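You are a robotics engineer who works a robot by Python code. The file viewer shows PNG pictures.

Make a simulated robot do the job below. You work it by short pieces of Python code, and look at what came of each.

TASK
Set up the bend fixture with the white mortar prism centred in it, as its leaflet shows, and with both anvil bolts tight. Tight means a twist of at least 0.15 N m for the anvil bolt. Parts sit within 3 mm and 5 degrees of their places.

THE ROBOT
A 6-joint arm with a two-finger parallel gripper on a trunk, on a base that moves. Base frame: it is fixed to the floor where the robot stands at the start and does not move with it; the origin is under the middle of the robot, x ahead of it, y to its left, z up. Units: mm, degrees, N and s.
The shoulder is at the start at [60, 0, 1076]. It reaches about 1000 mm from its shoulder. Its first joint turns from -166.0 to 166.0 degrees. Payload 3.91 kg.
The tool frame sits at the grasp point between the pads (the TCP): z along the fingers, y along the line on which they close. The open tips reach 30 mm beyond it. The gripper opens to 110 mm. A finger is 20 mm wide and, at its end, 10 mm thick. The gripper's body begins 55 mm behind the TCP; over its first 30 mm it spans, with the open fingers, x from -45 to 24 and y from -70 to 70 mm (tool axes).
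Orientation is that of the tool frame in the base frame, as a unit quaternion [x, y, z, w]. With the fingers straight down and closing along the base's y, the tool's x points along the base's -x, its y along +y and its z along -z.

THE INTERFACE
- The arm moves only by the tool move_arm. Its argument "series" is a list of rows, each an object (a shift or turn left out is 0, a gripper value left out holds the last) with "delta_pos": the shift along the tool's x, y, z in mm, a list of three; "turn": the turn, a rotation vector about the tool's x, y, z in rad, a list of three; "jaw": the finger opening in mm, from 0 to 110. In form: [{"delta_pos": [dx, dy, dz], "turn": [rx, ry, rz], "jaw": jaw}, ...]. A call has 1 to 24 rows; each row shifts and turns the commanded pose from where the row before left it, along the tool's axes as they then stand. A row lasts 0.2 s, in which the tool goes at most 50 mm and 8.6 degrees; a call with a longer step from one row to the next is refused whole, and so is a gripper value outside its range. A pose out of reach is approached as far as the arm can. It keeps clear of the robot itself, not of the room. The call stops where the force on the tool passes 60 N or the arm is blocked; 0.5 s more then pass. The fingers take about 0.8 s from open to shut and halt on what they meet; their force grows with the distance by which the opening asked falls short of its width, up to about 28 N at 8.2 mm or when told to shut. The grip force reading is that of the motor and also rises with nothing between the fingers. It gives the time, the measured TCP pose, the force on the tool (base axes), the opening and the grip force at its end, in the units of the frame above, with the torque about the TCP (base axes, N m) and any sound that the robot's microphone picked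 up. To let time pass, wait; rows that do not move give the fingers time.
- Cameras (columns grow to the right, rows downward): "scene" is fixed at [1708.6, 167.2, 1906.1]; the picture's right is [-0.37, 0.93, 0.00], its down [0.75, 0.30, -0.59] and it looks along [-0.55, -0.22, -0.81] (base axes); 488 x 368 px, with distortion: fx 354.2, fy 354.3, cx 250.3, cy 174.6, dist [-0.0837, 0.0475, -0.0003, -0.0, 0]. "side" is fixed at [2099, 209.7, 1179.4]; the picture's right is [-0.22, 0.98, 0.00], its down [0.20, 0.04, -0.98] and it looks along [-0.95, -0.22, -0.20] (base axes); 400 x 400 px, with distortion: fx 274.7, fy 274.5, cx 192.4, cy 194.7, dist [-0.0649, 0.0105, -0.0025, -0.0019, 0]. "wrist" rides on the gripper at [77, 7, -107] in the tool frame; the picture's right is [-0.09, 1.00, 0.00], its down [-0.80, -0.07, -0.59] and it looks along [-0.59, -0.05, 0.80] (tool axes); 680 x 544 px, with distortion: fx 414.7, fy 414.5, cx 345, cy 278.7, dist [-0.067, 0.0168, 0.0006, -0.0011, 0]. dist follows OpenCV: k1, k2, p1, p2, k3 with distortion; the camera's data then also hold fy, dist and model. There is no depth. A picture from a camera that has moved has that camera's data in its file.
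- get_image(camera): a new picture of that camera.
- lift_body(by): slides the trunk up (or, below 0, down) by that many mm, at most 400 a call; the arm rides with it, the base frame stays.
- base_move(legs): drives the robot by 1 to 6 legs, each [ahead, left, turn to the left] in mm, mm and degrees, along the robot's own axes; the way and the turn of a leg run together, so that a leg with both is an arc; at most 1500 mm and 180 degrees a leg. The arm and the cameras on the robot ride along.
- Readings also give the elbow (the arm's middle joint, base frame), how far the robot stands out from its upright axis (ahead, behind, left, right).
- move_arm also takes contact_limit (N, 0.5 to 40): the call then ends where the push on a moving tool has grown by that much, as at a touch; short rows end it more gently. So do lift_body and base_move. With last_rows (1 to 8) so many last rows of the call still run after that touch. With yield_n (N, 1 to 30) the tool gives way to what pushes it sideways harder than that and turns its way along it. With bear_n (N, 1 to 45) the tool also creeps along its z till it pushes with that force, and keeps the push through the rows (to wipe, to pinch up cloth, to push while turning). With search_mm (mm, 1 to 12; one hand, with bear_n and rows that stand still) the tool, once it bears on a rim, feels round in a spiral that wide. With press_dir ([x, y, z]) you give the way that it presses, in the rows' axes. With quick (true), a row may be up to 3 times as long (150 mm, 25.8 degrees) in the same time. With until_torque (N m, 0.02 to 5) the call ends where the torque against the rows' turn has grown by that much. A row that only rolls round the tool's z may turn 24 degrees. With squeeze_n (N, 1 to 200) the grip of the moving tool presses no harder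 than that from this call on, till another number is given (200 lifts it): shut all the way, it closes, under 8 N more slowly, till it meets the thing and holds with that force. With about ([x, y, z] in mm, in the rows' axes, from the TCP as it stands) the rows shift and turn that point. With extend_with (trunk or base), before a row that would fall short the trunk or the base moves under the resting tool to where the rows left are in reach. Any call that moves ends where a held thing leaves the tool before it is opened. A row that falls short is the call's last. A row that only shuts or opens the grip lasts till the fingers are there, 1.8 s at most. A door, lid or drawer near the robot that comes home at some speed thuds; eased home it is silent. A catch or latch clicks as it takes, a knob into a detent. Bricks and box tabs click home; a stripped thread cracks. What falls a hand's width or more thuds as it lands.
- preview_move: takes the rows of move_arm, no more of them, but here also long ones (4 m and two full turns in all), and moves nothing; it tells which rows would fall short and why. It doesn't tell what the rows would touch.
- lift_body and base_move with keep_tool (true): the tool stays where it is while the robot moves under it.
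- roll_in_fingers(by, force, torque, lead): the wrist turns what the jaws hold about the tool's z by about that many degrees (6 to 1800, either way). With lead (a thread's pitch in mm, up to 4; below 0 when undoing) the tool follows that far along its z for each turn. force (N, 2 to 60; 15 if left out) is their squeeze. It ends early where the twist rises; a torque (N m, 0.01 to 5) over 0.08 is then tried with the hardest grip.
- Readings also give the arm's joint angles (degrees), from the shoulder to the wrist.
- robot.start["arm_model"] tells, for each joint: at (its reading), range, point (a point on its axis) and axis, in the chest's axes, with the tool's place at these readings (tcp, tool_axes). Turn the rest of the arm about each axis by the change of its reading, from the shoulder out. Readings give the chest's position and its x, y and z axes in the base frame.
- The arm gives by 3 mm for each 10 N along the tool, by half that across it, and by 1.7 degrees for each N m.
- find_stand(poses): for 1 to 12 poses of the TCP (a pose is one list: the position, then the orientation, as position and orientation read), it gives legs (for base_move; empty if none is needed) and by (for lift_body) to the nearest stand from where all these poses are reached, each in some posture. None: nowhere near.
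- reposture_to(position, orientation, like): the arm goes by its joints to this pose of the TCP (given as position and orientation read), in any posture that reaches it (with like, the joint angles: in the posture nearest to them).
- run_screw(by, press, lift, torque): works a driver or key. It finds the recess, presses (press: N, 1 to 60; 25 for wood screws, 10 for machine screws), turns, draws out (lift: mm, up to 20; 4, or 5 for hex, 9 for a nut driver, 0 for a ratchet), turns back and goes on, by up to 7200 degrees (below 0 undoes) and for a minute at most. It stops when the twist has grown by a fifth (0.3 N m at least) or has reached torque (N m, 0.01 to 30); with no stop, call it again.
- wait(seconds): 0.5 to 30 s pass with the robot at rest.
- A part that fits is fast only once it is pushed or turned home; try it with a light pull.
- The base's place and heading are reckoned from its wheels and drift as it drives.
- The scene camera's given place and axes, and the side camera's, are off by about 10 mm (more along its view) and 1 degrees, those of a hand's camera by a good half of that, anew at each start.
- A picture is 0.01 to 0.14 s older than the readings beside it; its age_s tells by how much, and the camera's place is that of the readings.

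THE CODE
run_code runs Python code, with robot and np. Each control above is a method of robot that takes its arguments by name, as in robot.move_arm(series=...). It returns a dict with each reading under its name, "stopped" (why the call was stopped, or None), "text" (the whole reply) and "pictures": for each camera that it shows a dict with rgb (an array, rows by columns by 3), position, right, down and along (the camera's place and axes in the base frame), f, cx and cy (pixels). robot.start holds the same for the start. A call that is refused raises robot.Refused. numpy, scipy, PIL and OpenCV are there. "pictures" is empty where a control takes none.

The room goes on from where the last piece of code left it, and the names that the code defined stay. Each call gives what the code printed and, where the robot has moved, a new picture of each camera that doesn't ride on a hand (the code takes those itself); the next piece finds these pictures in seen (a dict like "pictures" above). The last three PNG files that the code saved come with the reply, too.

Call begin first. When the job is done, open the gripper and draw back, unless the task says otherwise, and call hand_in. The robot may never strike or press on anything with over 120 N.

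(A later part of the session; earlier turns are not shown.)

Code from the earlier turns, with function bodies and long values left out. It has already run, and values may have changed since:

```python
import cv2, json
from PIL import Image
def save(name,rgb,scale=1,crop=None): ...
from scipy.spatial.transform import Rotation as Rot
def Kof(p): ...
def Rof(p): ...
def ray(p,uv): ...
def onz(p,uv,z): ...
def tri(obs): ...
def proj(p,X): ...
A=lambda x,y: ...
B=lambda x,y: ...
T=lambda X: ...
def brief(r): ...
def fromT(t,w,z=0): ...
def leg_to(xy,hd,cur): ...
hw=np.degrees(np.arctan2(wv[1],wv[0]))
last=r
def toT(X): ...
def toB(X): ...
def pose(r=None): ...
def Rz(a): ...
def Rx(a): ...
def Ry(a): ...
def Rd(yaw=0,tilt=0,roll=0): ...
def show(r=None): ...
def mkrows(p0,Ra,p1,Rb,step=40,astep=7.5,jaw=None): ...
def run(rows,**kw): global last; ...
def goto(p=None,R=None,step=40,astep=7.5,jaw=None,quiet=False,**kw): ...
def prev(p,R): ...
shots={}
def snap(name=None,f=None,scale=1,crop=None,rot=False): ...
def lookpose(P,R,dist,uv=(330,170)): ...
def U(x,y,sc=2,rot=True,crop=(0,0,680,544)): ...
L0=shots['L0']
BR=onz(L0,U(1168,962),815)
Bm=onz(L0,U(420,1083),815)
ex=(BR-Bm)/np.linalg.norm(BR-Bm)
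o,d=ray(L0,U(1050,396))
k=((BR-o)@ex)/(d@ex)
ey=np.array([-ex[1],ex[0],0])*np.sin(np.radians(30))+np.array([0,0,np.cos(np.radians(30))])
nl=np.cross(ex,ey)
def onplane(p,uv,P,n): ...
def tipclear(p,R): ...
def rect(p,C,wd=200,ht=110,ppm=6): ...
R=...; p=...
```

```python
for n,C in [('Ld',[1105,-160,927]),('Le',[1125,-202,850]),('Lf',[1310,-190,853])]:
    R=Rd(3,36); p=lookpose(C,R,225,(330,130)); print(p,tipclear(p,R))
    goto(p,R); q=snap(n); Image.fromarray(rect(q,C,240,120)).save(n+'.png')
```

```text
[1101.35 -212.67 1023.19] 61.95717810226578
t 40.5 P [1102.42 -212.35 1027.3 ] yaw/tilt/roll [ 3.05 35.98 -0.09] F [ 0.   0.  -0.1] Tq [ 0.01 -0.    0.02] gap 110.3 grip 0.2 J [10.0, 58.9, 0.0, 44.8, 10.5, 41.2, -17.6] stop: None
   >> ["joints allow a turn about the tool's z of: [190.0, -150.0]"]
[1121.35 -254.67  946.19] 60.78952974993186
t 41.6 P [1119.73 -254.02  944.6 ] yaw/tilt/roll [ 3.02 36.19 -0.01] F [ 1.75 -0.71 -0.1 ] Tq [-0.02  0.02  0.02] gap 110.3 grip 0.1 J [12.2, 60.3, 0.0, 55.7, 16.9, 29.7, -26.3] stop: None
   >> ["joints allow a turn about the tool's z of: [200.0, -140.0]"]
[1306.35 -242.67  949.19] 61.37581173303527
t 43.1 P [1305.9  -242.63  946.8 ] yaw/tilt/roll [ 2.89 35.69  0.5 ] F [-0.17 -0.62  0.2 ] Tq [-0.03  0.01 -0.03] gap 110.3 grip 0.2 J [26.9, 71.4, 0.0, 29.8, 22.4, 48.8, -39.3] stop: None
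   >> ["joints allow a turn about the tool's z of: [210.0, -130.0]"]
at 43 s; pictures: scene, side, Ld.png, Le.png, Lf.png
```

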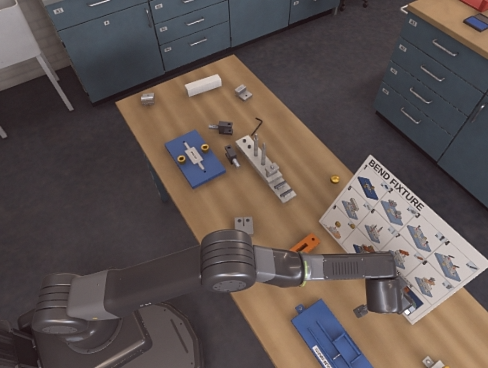

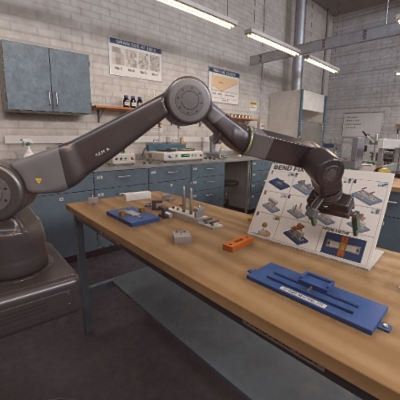

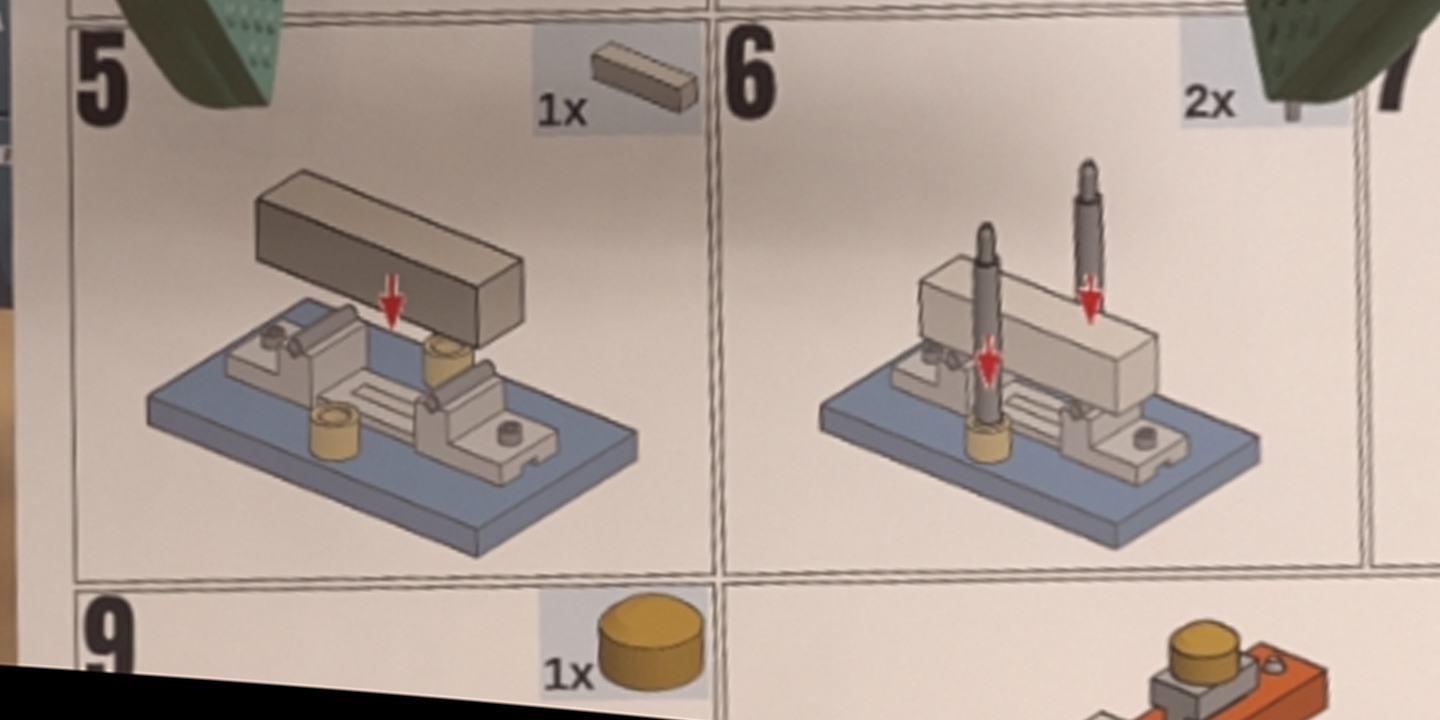

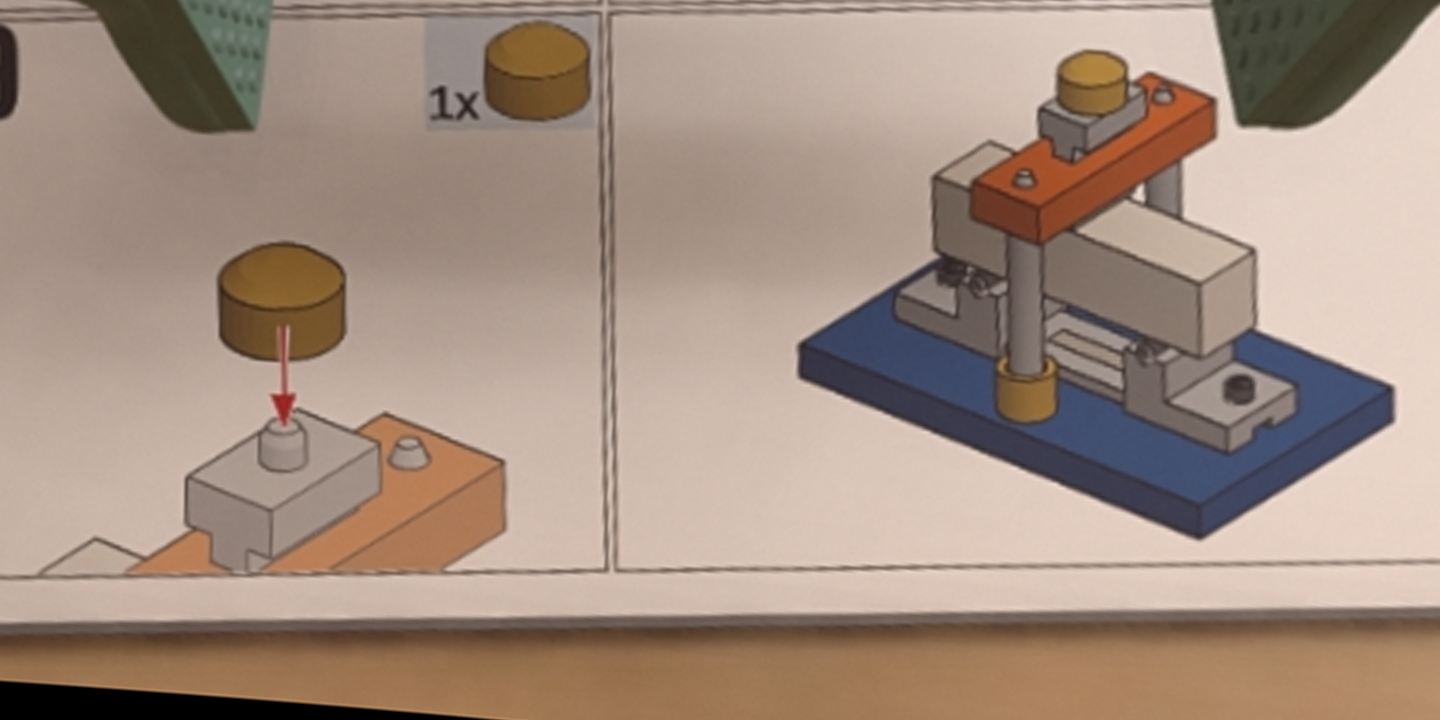

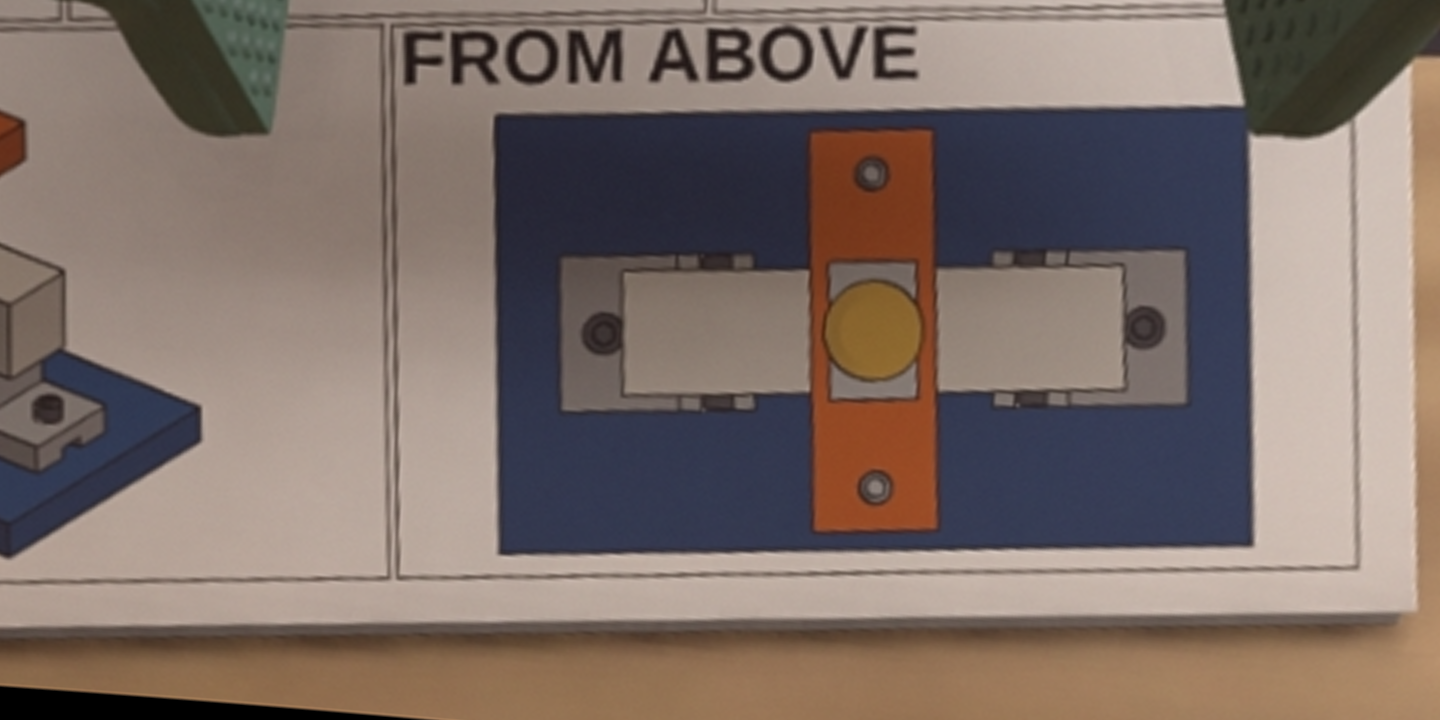

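```python
goto([1250,-400,1080],Rd(0,20))
goto([950,-580,1130],Rd(0,0))
cur=last['robot x, y, heading']; print(toT([cur[0],cur[1],0]),cur[2]-hw-180)
l=leg_to(toB([560,-1020,0]),hw+182,cur); print(l)
r=robot.base_move(legs=[l]); last=r; show()
cur=last['robot x, y, heading']; print(toT([cur[0],cur[1],0]),cur[2]-hw-180)
q=snap('S0','c.png',2,rot=True)
```

```text
t 44.8 P [1249.64 -402.69 1079.9 ] yaw/tilt/roll [-0.08 20.26 -0.09] F [ 0.68  0.25 -0.2 ] Tq [-0.01  0.   -0.01] gap 110.3 grip 0.0 J [25.7, 44.5, 0.0, 59.1, 9.5, 58.3, -28.2] stop: None
   >> ["joints allow a turn about the tool's z of: [200.0, -140.0]"]
t 47.0 P [ 947.73 -578.06 1132.6 ] yaw/tilt/roll [-0.11 -0.04 -0.25] F [ 0.35 -0.49 -0.6 ] Tq [-0.01  0.    0.01] gap 110.3 grip 0.1 J [-6.9, 18.1, 0.0, 90.5, -0.2, 71.5, 8.1] stop: None
   >> ["joints allow a turn about the tool's z of: [160.0, -180.0]"]
[  942.85 -1056.8      0.  ] 0.8879478810581531
[42.73287601705334, 382.23276361682235, 1.1120521189418469]
t 49.5 P [ 558.02 -545.41 1132.5 ] yaw/tilt/roll [0.72 0.   0.  ] F [ 0.04 -1.08  0.7 ] Tq [-0.02 -0.01  0.  ] gap 110.3 grip 0.0 J [-6.7, 18.1, 0.0, 90.5, 0.0, 71.5, 7.9] stop: None
[  553.87 -1021.77     0.  ] 1.9879478810581759
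at 49 s; pictures: scene, side, c.png
```

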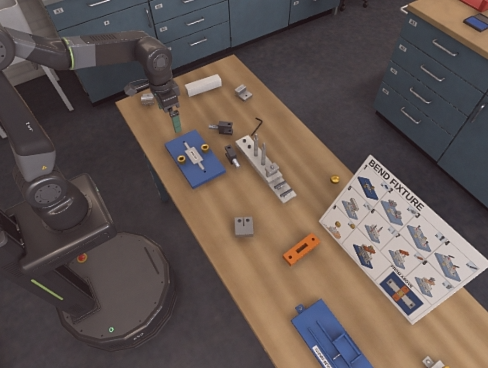

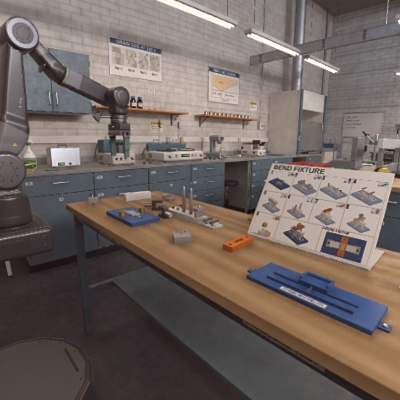

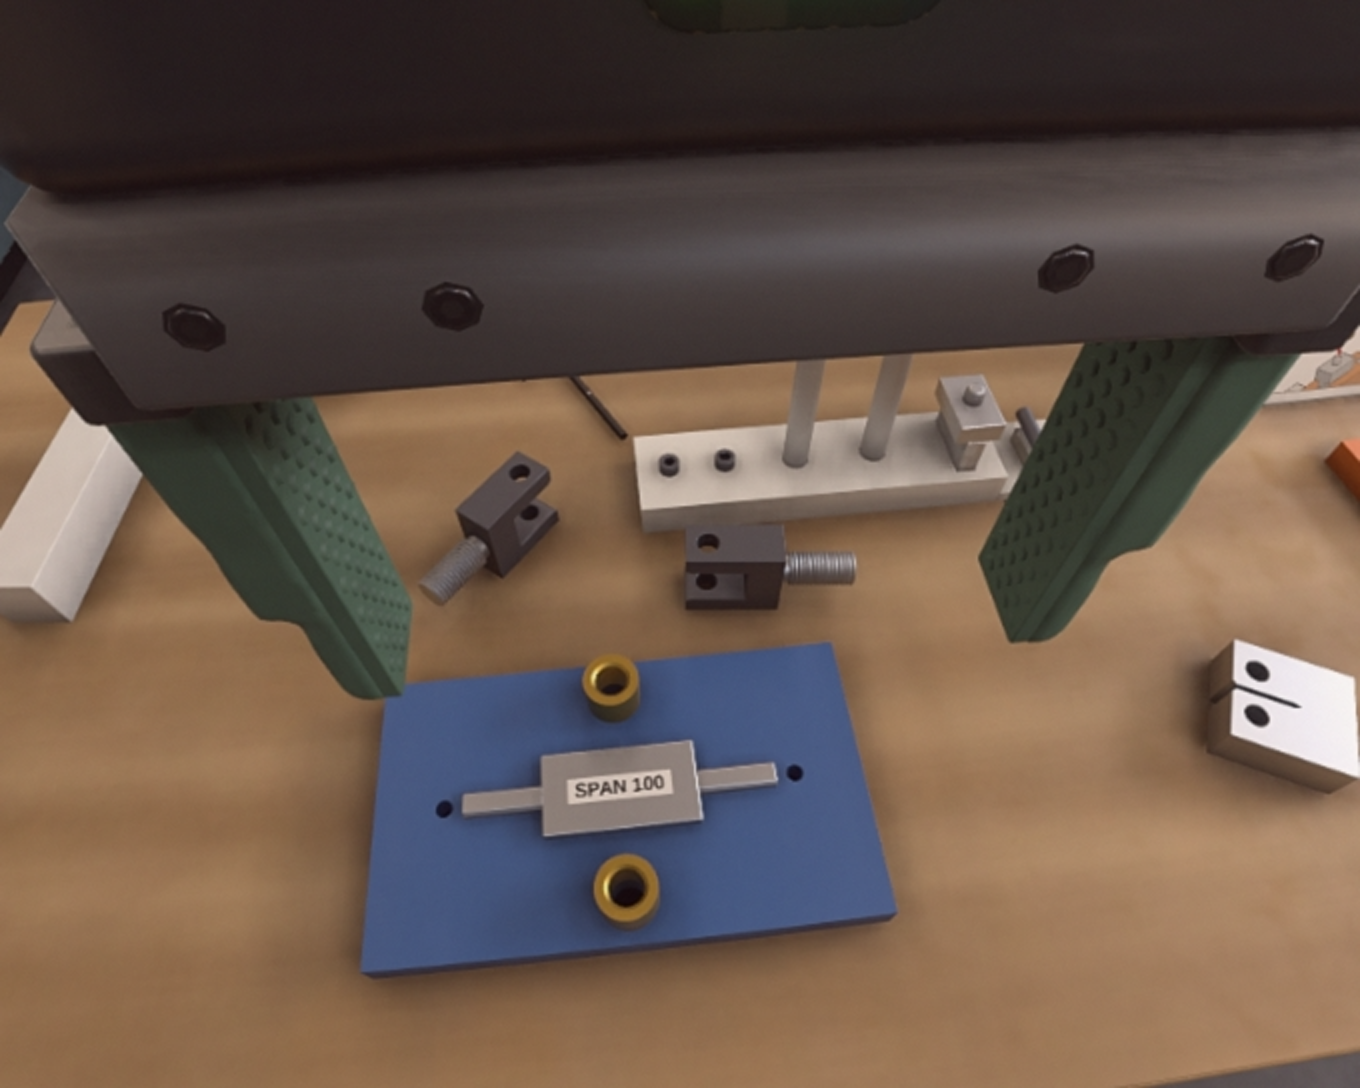

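```python
q=shots['S0']
for n,xy,z in [('edge',(1358,1048),815),('edge',(1020,1086),815),('plFL',(361,971),831),('plFR',(895,912),831),('plBR',(831,643),831),('hL',(444,809),831),('hR',(795,773),831),('b1',(669,463),848),('b2',(725,459),848)]:
    print(n,onz(q,U(*xy),z))
print(last['text'])
```

```text
edge [ 861.72 -624.91  815.  ]
edge [ 703.36 -623.24  815.  ]
plFL [ 416.96 -557.79  831.  ]
plFR [ 660.44 -550.    831.  ]
plBR [ 656.95 -408.08  831.  ]
hL [ 449.08 -486.13  831.  ]
hR [ 624.86 -480.28  831.  ]
b1 [ 575.85 -284.22  848.  ]
b2 [ 611.  -283.5  848. ]
time: 49.5
position: [1062.3, -356.3, 1132.5]
orientation: [0.953, -0.302, 0.0, 0.0]
contact_force: [0.9, -0.6, 0.7]
wrist_torque: [0.0, -0.02, 0.0]
finger_gap: 110.3
grasp_force: 0.0
joint angles: [-6.7, 18.1, 0.0, 90.5, 0.0, 71.5, 7.9]
elbow: [1323.0, -564.7, 1499.8]
trunk travel left (down, up): [-491.0, 49.0]
robot x, y, heading: [1445.8, -638.9, 146.1]
stands out: [522.0, 280.0, 280.0, 280.0]
chest position: [1447.7, -636.5, 1075.7]
chest axes: [[-0.8291, 0.5591, -0.0005], [-0.5591, -0.8291, 0.0004], [-0.0002, 0.0006, 1.0]]
at 49 s; pictures: none, as the robot has not moved
```

```python
r=robot.base_move(legs=[[90,0,0]]); last=r; show()
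cur=last['robot x, y, heading']; print(toT([cur[0],cur[1],0]),cur[2]-hw-180)
R=Rd(20,10); p=lookpose([270,-200,830],R,380,(330,170)); print(p); goto(p,R); snap('S1','a.png',2,rot=True)
R=Rd(20,0); p=lookpose([130,-500,830],R,300,(330,170)); print(p); goto(p,R); snap('S2','b.png',2,rot=True);
```

```text
t 51.0 P [ 553.07 -456.18 1132.1 ] yaw/tilt/roll [ 0.72 -0.11 -0.03] F [ 0.56 -0.95  1.1 ] Tq [ 0.    0.   -0.01] gap 110.3 grip 0.1 J [-6.7, 18.1, 0.0, 90.4, 0.0, 71.5, 7.9] stop: None
[ 552.05 -934.47    0.  ] 1.7879478810581872
[ 287.51 -303.2  1061.68]
t 53.7 P [ 289.59 -303.06 1062.1 ] yaw/tilt/roll [19.85 10.34 -0.17] F [ 0.51  0.49 -0.8 ] Tq [0.02 0.01 0.  ] gap 110.3 grip 0.0 J [-29.4, 43.3, 0.0, 64.9, -2.3, 61.6, 12.3] stop: None
   >> ["joints allow a turn about the tool's z of: [160.0, -180.0]"]
[ 128.38 -534.73 1001.72]
t 55.8 P [ 130.39 -532.54 1002.1 ] yaw/tilt/roll [20.02 -0.08 -0.24] F [-0.08 -0.06 -0.5 ] Tq [ 0.01  0.02 -0.05] gap 110.3 grip 0.0 J [-56.2, 41.6, 0.0, 78.0, -0.1, 60.4, 38.1] stop: None
   >> ["joints allow a turn about the tool's z of: [130.0, -210.0]"]
at 56 s; pictures: scene, side, a.png, b.png
```

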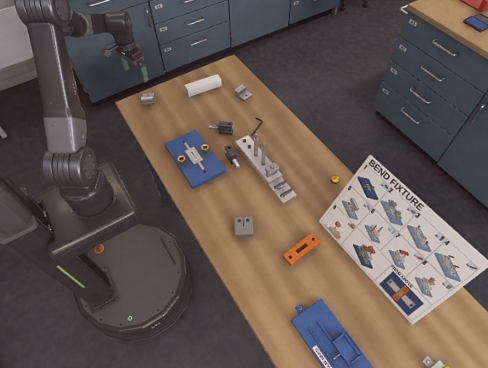

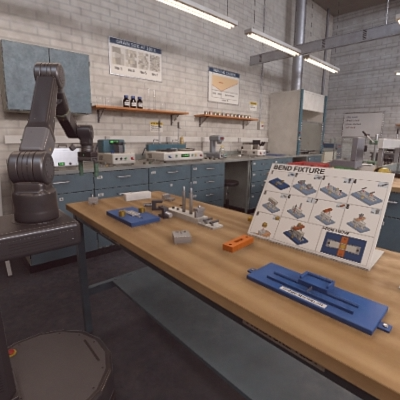

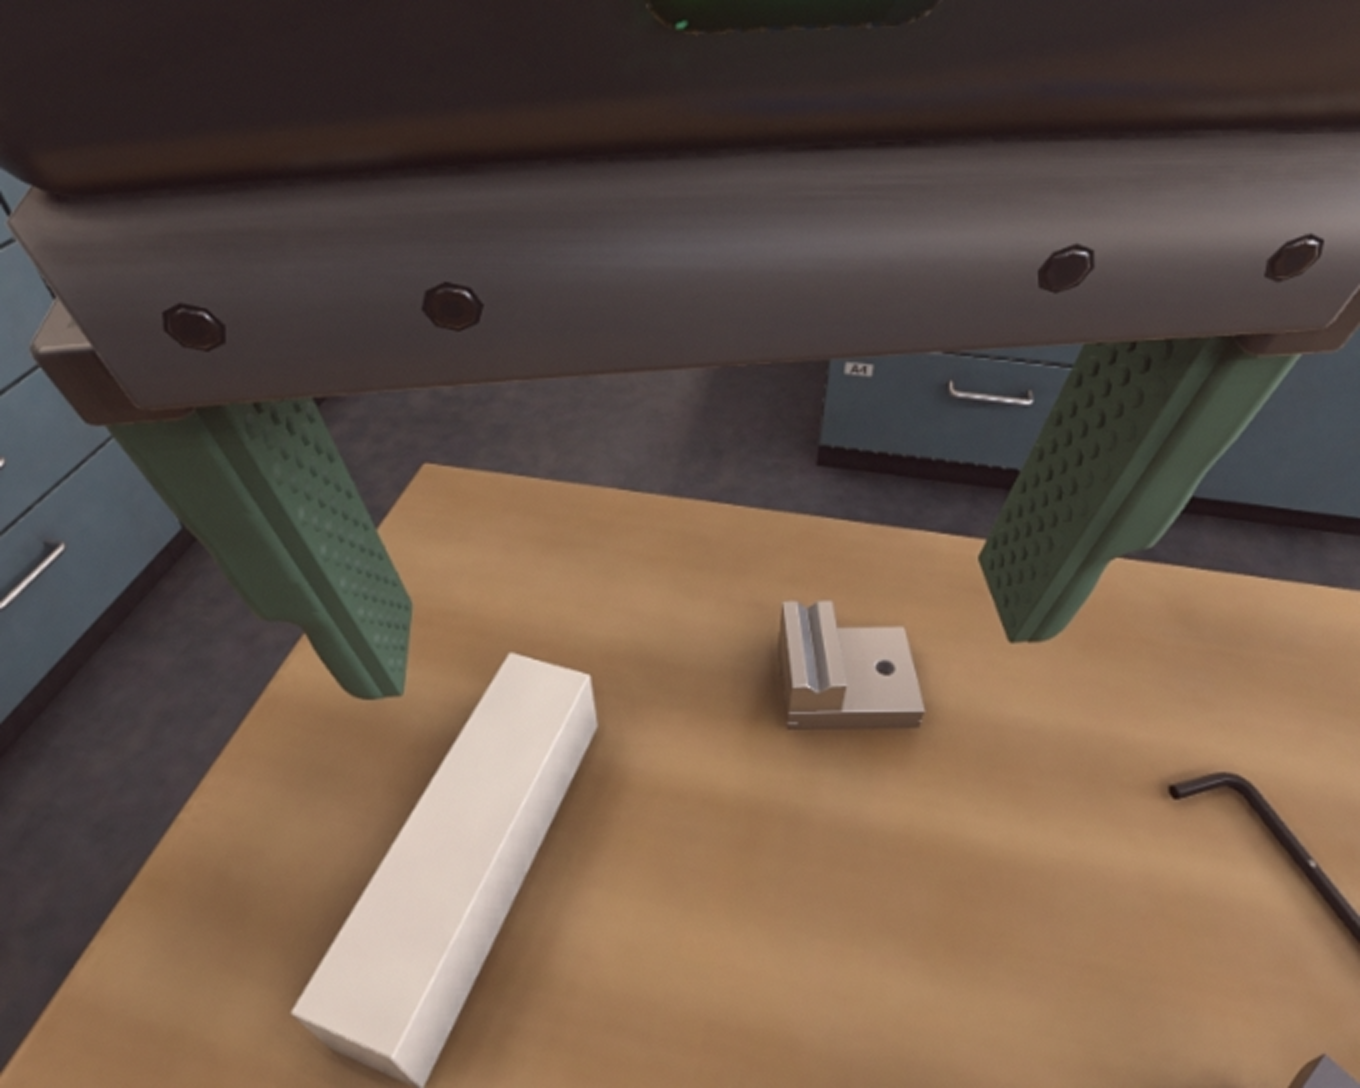

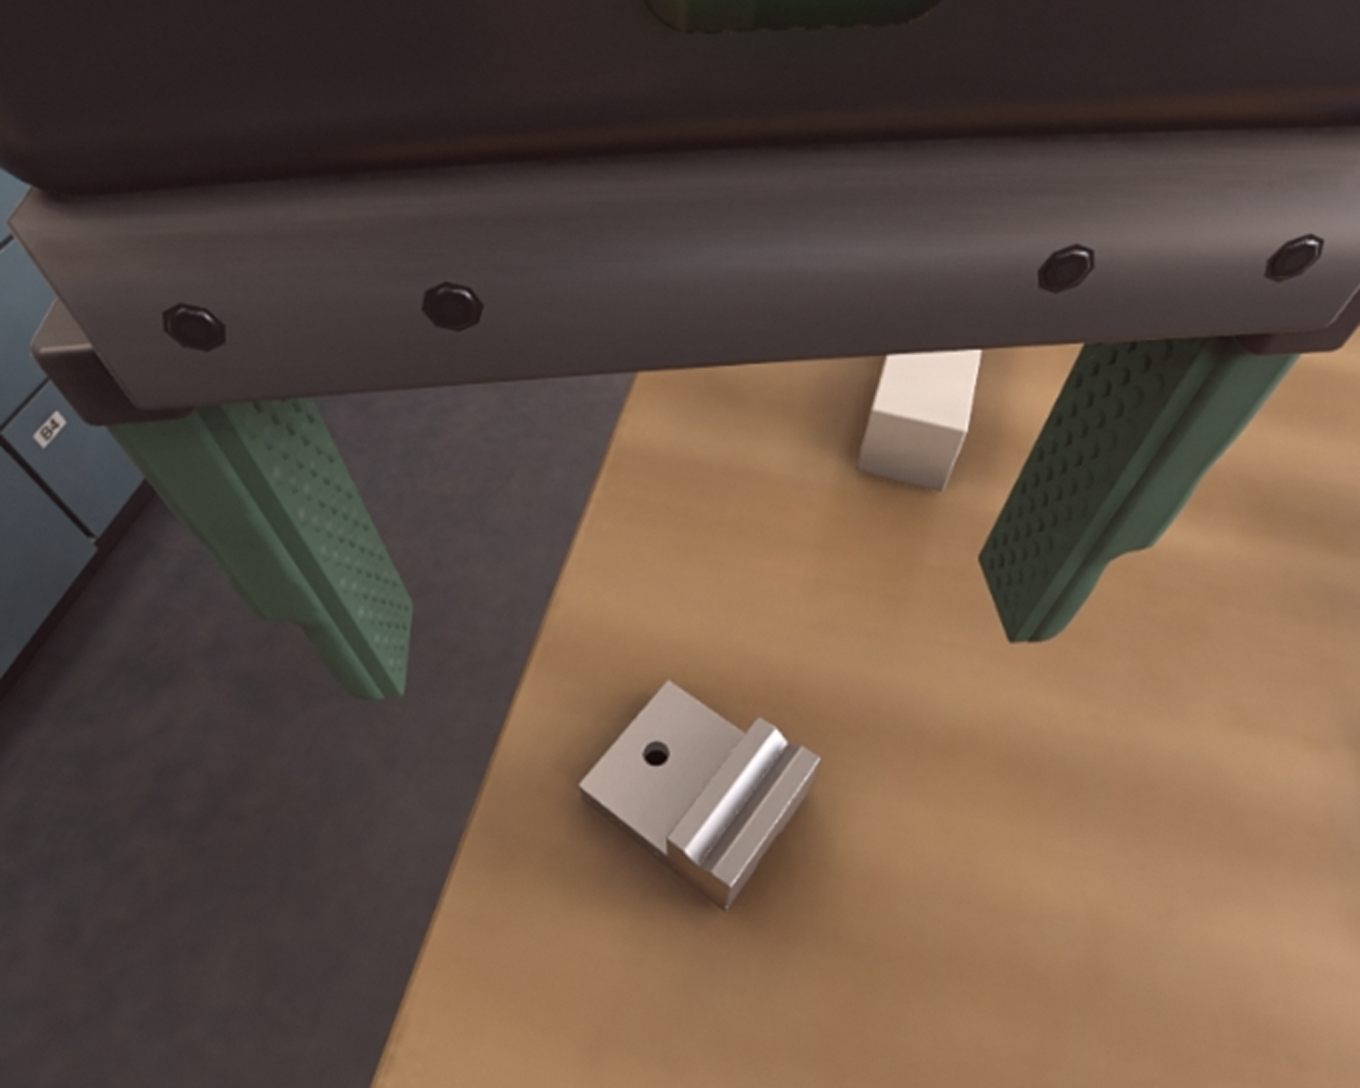

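```python
PC=np.array([537,-483,831.])
goto([450,-520,1020],Rd(0,0),quiet=True)
views=[(0,0,260),(-45,0,260),(-90,0,260),(-135,0,260),(-150,-15,330),(-90,15,280),(0,20,300),(0,-15,330),(45,0,240),(90,0,260),(135,0,260),(160,-15,330),(90,-15,300),(0,0,380)]
cal=[]
for i,(y,tl,d) in enumerate(views):
    R=Rd(y,tl); p=lookpose(PC,R,d,(335,135))
    r=goto(p,R,quiet=True); pp,RR=pose()
    print(i,p,pp-p,np.degrees(Rot.from_matrix(RR@R.T).as_rotvec()),r['joint angles'],r['stopped'])
    cal.append(snap('C%d'%i))
    if r['stopped']: break
ims=[cv2.resize(c['rgb'][:380],None,fx=.5,fy=.5,interpolation=cv2.INTER_AREA) for c in cal]
while len(ims)%4: ims.append(ims[0]*0)
Image.fromarray(np.vstack([np.hstack(ims[i:i+4]) for i in range(0,len(ims),4)])).save('a.png')
```

```text
0 [ 531.2  -481.65  972.42] [-0.96 -0.3  -0.62] [-0.36  0.37 -0.58] [-10.5, 30.3, 0.0, 105.7, 0.6, 44.1, 12.5] None
1 [ 533.86 -477.94  972.42] [-0.58  0.16  1.88] [ 0.31 -0.48  0.29] [-10.3, 30.4, 0.0, 105.5, -0.6, 43.9, 57.3] None
2 [ 538.35 -477.2   972.42] [ 0.62  0.58 -1.02] [-0.36  0.05 -0.26] [-9.3, 30.7, 0.0, 105.0, 0.3, 44.5, 101.1] None
3 [ 542.06 -479.86  972.42] [-1.69  0.79  1.88] [ 0.4  -0.11  0.29] [-9.2, 30.0, 0.0, 106.1, -0.3, 43.6, 146.0] None
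4 [ 562.78 -509.16 1037.13] [ 2.45 -1.53  1.37] [-0.15  0.16 -0.1 ] [-2.3, 15.1, 0.0, 112.3, 10.5, 39.6, 146.9] None
5 [ 491.14 -476.21  984.91] [-1.21  3.24 -1.81] [-0.05  0.04  0.15] [-22.7, 32.1, 0.0, 105.0, -17.6, 50.5, 126.5] None
6 [ 529.23 -554.1   996.29] [-1.36 -0.65  0.21] [-0.18  0.17 -0.29] [-17.0, 15.2, 0.0, 131.7, -24.2, 15.5, 41.5] None
7 [ 527.75 -447.45 1037.13] [ 1.14 -3.63  1.37] [ 0.32  0.17 -0.2 ] [-8.7, 32.1, 0.0, 88.5, 3.0, 73.8, 9.5] None
8 [ 528.52 -481.33  953.31] [-0.75  1.43 -1.01] [-0.17 -0.15  0.06] [-11.1, 33.1, 0.0, 106.4, -0.2, 40.7, -32.1] None
9 [ 535.65 -488.8   972.42] [ 0.56  0.31 -1.12] [0.  0.  0.3] [-10.1, 29.5, 0.0, 107.3, 0.0, 43.3, -78.5] None
10 [ 540.14 -488.06  972.42] [1.18 0.18 0.38] [ 0.09 -0.35  0.06] [-9.6, 29.5, 0.0, 107.3, -0.5, 43.2, -123.2] None
11 [ 533.53 -519.57 1037.13] [ 0.2  -1.33 -0.13] [-0.07  0.24 -0.01] [-16.4, 14.2, 0.0, 118.8, -15.3, 36.0, -130.3] None
12 [ 500.44 -490.77 1007.18] [-0.4   1.78 -0.78] [ 0.19  0.09 -0.49] [-22.4, 27.7, 0.0, 106.5, -17.2, 53.2, -54.1] None
13 [ 525.29 -516.56 1087.08] [1.8  0.24 0.82] [-0.07  0.22  0.5 ] [-12.6, 14.0, 0.0, 103.6, 0.2, 62.4, 14.0] None
at 85 s; pictures: scene, side, a.png
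```

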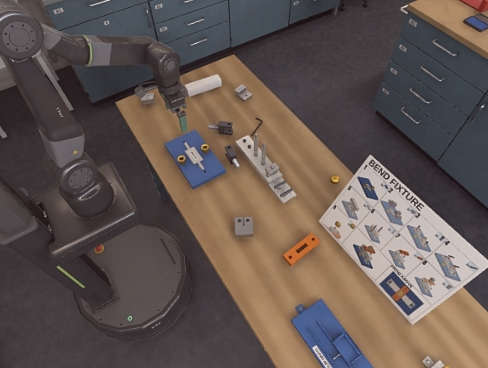

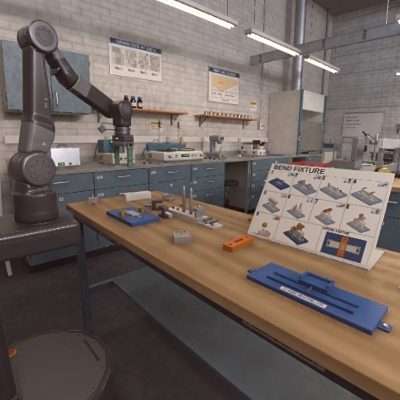

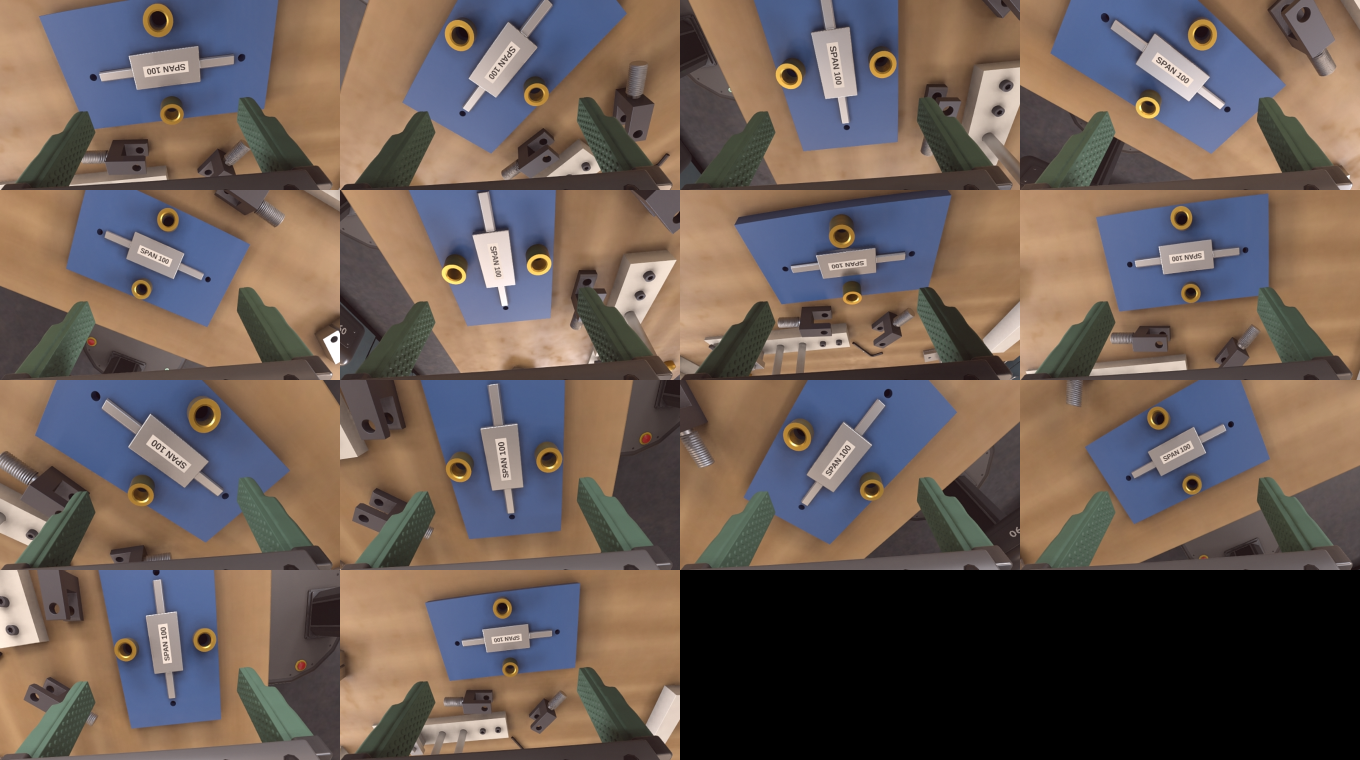

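```python
save('a.png',cal[0]['rgb'],3,(60,0,580,300)); save('b.png',cal[6]['rgb'],3,(80,0,580,300))
```

```text
at 85 s; pictures: a.png, b.png
```

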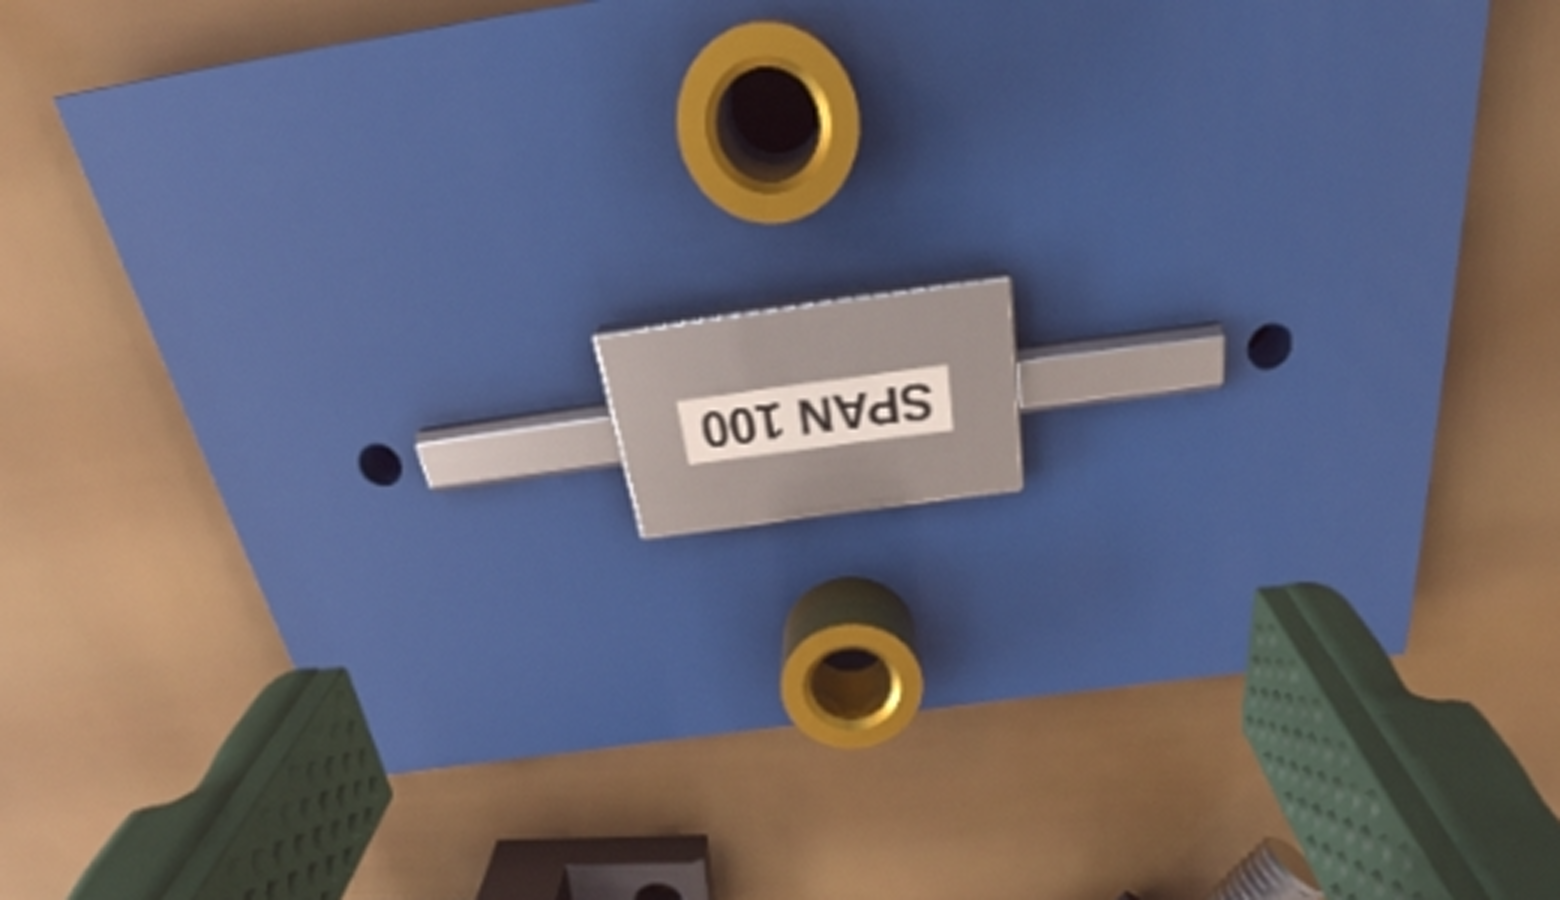

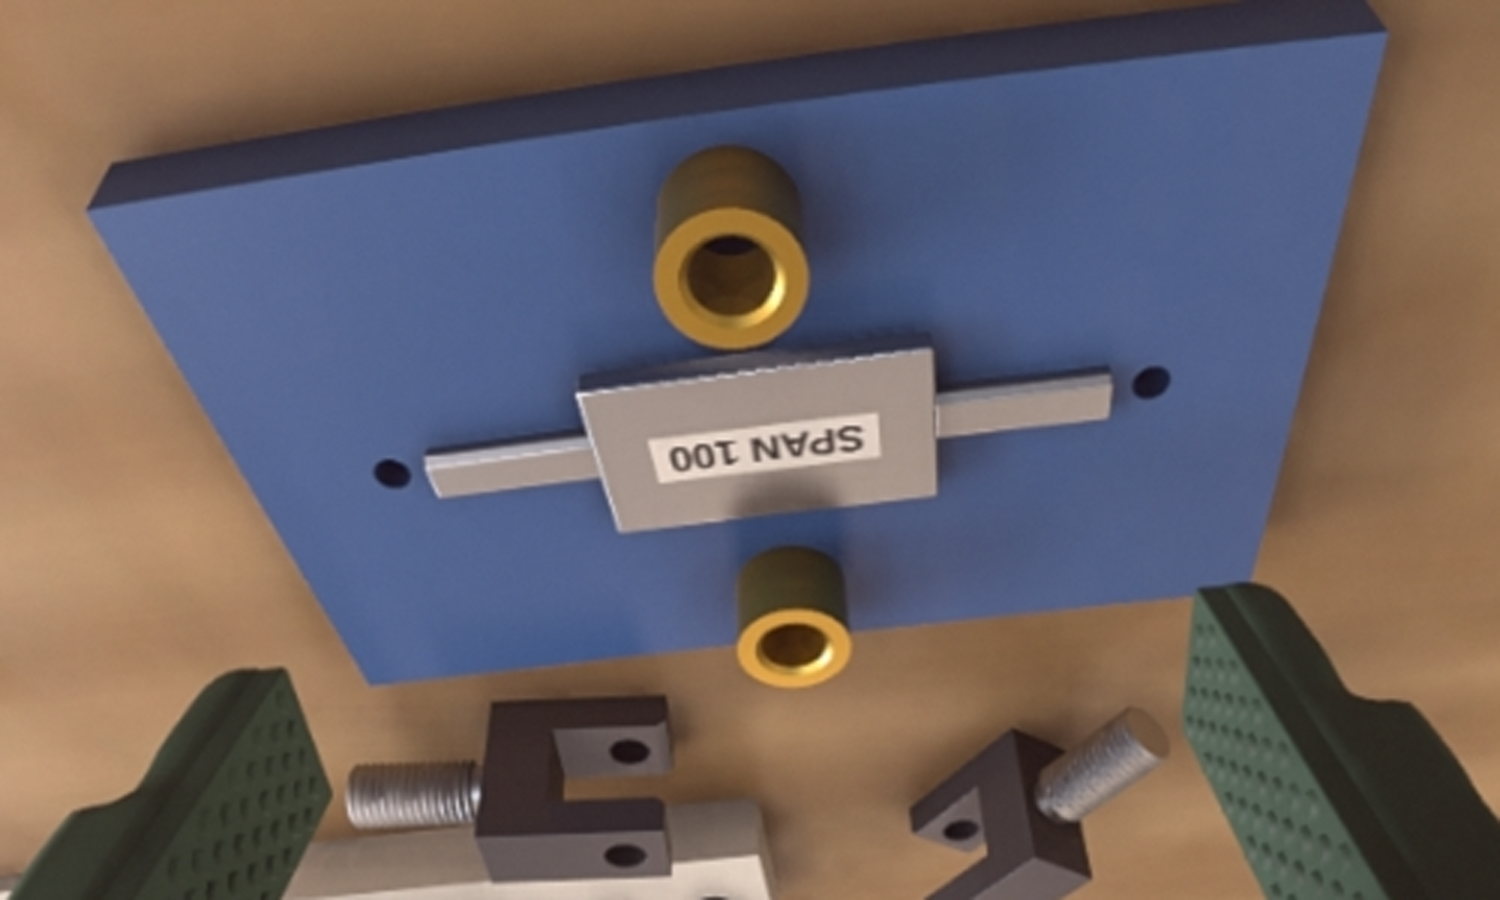

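```python
from scipy.optimize import least_squares
from scipy.ndimage import map_coordinates, gaussian_filter
K0=dict(f=414.7,fy=414.5,cx=345.,cy=278.7,dist=np.array([-0.067,0.0168,0.0006,-0.0011,0]))
def pj(Rc,pc,X,K=K0):
    Xc=(np.atleast_2d(X)-pc)@Rc; x=Xc[:,0]/Xc[:,2]; y=Xc[:,1]/Xc[:,2]
    k1,k2,p1,p2,k3=K['dist']; r2=x*x+y*y; g=1+k1*r2+k2*r2*r2
    xd=x*g+2*p1*x*y+p2*(r2+2*x*x); yd=y*g+p1*(r2+2*y*y)+2*p2*x*y
    return np.stack([K['f']*xd+K['cx'],K['fy']*yd+K['cy']],1)
def seg(a,b,nout,n,ch,pol,tag=''):
    a=np.array(a,float);b=np.array(b,float); ts=(np.arange(n)+1.5)/(n+2)
    return [(a+(b-a)*t,(b-a)/np.linalg.norm(b-a),np.array(nout,float),ch,pol,tag) for t in ts]
def circ(c,r,n,ch,pol,tag=''):
    return [(np.array(c,float)+r*np.array([np.cos(a),np.sin(a),0]),np.array([-np.sin(a),np.cos(a),0]),np.array([np.cos(a),np.sin(a),0]),ch,pol,tag) for a in np.arange(n)*2*np.pi/n]
def rectm(cx,cy,z,L,W,nl,nw,ch,pol,tag=''):
    a,b=L/2,W/2
    return seg([cx-a,cy-b,z],[cx+a,cy-b,z],[0,-1,0],nl,ch,pol,tag)+seg([cx-a,cy+b,z],[cx+a,cy+b,z],[0,1,0],nl,ch,pol,tag)+seg([cx-a,cy-b,z],[cx-a,cy+b,z],[-1,0,0],nw,ch,pol,tag)+seg([cx+a,cy-b,z],[cx+a,cy+b,z],[1,0,0],nw,ch,pol,tag)
def chans(rgb):
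    f=rgb.astype(float); g=f.mean(2)
    return {'B':f[...,2]-0.5*f[...,0],'g':g,'Y':f[...,0]-0.5*f[...,2],'R':f[...,0]}
def gmask(rgb):
    f=gaussian_filter(rgb.astype(float),(1.5,1.5,0)); m=((f[...,1]>f[...,0]+3)&(f[...,1]>f[...,2]+1)).astype(np.uint8)
    m=cv2.morphologyEx(m,cv2.MORPH_OPEN,np.ones((7,7),np.uint8))
    m=cv2.dilate(m,np.ones((13,13),np.uint8)); 
    cv2.fillPoly(m,[np.array([[0,362],[680,322],[680,544],[0,544]])],1); return m
def search(q,Rc,pc,X,Tn,N,chs,pols,rng,minstr=3):
    if 'ch' not in q: q['ch']=chans(q['rgb']); q['mask']=gmask(q['rgb'])
    uv=pj(Rc,pc,X); t=pj(Rc,pc,X+0.1*Tn)-uv; t/=np.linalg.norm(t,axis=1)[:,None]+1e-12
    n=np.stack([t[:,1],-t[:,0]],1); sg=np.sign(((pj(Rc,pc,X+0.1*N)-uv)*n).sum(1)); n*=sg[:,None]
    ss=np.arange(-rng-1,rng+1.01,0.25); out=np.zeros((len(X),2)); ok=np.zeros(len(X),bool)
    for i in range(len(X)):
        x,y=uv[i]
        if not(3<x<676 and 3<y<540) or q['mask'][int(y),int(x)]: continue
        P=uv[i][None,None]+ss[:,None,None]*n[i]+np.array([-1,0,1.])[None,:,None]*t[i]
        v=map_coordinates(q['ch'][chs[i]],[P[...,1],P[...,0]],order=1,mode='nearest').mean(1)
        g=(v[8:]-v[:-8])/2; g=np.abs(g) if pols[i]==0 else g*pols[i]; s2=ss[4:-4]
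        j=int(np.argmax(g))
        if g[j]<minstr or j==0 or j==len(g)-1: continue
        a=max(0,j-4);b=min(len(g),j+5); wgt=np.clip(g[a:b]-0.6*g[j],0,None); off=(wgt*s2[a:b]).sum()/wgt.sum()
        out[i]=uv[i]+off*n[i]; ok[i]=True
    return out,n,ok
def unpack(m): return np.array([e[0] for e in m]),np.array([e[1] for e in m]),np.array([e[2] for e in m]),[e[3] for e in m],[e[4] for e in m],np.array([e[5] for e in m])
def platem(g):
    L,W,hx,hr,by,bz,br,lz,lL,lW=g
    return rectm(0,0,0,L,W,30,20,'B',-1,'plate')+circ([-hx,0,0],hr,12,'g',1,'hole')+circ([hx,0,0],hr,12,'g',1,'hole')+circ([0,by,bz],br,24,'Y',-1,'bush')+circ([0,-by,bz],br,24,'Y',-1,'bush')+rectm(0,0,lz,lL,lW,10,4,'g',-1,'label')
g0=np.array([240,140,86.5,4,50,22,13,8,50,13.])
def draw(q,Rc,pc,X,f,scale=2,crop=(0,0,680,380),pts=None,rot=False):
    a=cv2.resize(q['rgb'][crop[1]:crop[3],crop[0]:crop[2]],None,fx=scale,fy=scale,interpolation=cv2.INTER_CUBIC)
    for P,col in ((pj(Rc,pc,X),(0,255,0)),(pts,(255,0,0))):
        if P is None: continue
        for x,y in P:
            if abs(x)<3000 and abs(y)<3000: cv2.circle(a,(int(((x-crop[0]+.5)*scale-.5)*16),int(((y-crop[1]+.5)*scale-.5)*16)),20,col,-1,cv2.LINE_AA,4)
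    if rot: a=a[::-1,::-1]
    if f: Image.fromarray(a).save(f)
    return a
q=cal[0]; C=lambda x,y:U(x,y,3,False,(60,0,580,300)); q6=cal[6]; C6=lambda x,y:U(x,y,3,False,(80,0,580,300))
for n,a,b in [('hR',(380,465),(392,473)),('hL',(1270,346),(1151,382)),('bF',(768,122),(731,278)),('bB',(852,685),(794,648)),('lab',(678,402),(648,440)),('lab2',(953,430),(881,458)),('cFR',(54,97),(88,209))]:
    print(n,*tri([(q,C(*a)),(q6,C6(*b))]))
```

```text
hR [ 623.27 -483.84  839.83] [0.8134308056694544, 0.8134308056691095]
hL [ 451.19 -490.18  841.76] [1.0547910376549987, 1.0547910376550556]
bF [ 537.42 -537.6   863.4 ] [0.883025663183244, 0.8830256631832999]
bB [ 534.82 -437.79  863.02] [1.1612562870871825, 1.1612562870873837]
lab [ 561.41 -491.98  848.05] [1.0575097506780207, 1.0575097506779145]
lab2 [ 511.25 -482.15  849.42] [0.9382291608734203, 0.9382291608734229]
cFR [ 658.12 -553.41  841.08] [0.3788159766130584, 0.37881597661315886]
at 85 s; pictures: none, as the robot has not moved
```

```python
def visplate(X,N,tags,pc):
    # skip plate edges whose side face is barely visible
    v=pc-X; side=(v*N).sum(1)/np.linalg.norm(v,axis=1)
    return ~((tags=='plate')&(side>-0.01)&(side<0.22))
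def fitview(q,Rc,pc,model,rngs=(14,8,4,2,2),vis=visplate):
    X,Tn,N,chs,pols,tags=unpack(model)
    for rng in rngs:
        obs,n,ok=search(q,Rc,pc,X,Tn,N,chs,pols,rng); ok&=vis(X,N,tags,pc)
        def res(x): return ((pj(Rot.from_rotvec(x[:3]).as_matrix()@Rc,pc+x[3:],X[ok])-obs[ok])*n[ok]).sum(1)
        sol=least_squares(res,np.zeros(6),loss='cauchy',f_scale=max(.3,rng/5),x_scale=[.004]*3+[1]*3)
        Rc=Rot.from_rotvec(sol.x[:3]).as_matrix()@Rc; pc=pc+sol.x[3:]
    return Rc,pc,obs,n,ok,np.median(np.abs(sol.fun))
Rp=Rz(2); Pp=np.array([536.5,-486,841.])
fits=[]
for i,q in enumerate(cal):
    Rc=Rp.T@Rof(q); pc=Rp.T@(q['position']-Pp)
    f=fitview(q,Rc,pc,platem(g0),(20,14,10,6,4,3)); fits.append(f)
    print(i,f[1]-pc,np.degrees(Rot.from_matrix(f[0]@Rc.T).as_rotvec()),f[4].sum(),round(f[5],2))
X=unpack(platem(g0))[0]
ims=[draw(cal[i],fits[i][0],fits[i][1],X,None,1) for i in range(14)]
Image.fromarray(np.vstack([np.hstack(ims[i:i+2]) for i in (0,2,4)])).save('a.png')
```

```text
0 [4.12 0.19 0.29] [0.15 0.65 0.35] 156 0.39
1 [7.04 2.33 1.18] [0.83 0.73 0.55] 142 0.25
2 [10.58  7.68 -0.26] [0.2  0.27 0.39] 142 0.27
3 [-47.25 -61.53  -8.02] [ 12.94 -11.19   5.08] 58 0.11
4 [-87.93 -98.12 -22.11] [ 18.27 -16.53  -5.07] 61 0.17
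5 [12.07  5.55  0.87] [0.41 0.19 0.48] 132 0.25
6 [ 3.63 -0.45  0.44] [0.17 0.63 0.67] 196 0.14
7 [2.47 1.16 0.94] [0.01 0.58 0.16] 196 0.18
8 [ 4.52 -3.55  0.26] [-0.27  0.51  0.33] 164 0.42
9 [ 5.61 -6.92  0.05] [-0.28 -0.17  0.21] 150 0.28
10 [11.74 -6.48  2.23] [ 0.41 -0.48 -0.05] 159 0.27
11 [13.39 -3.05  1.29] [-0.2  -0.54  0.25] 191 0.19
12 [ 8.88 -4.74  1.78] [-0.65  0.04  0.49] 165 0.33
13 [ 3.78 -0.49  0.83] [0.16 0.59 0.31] 166 0.27
at 85 s; pictures: a.png
```

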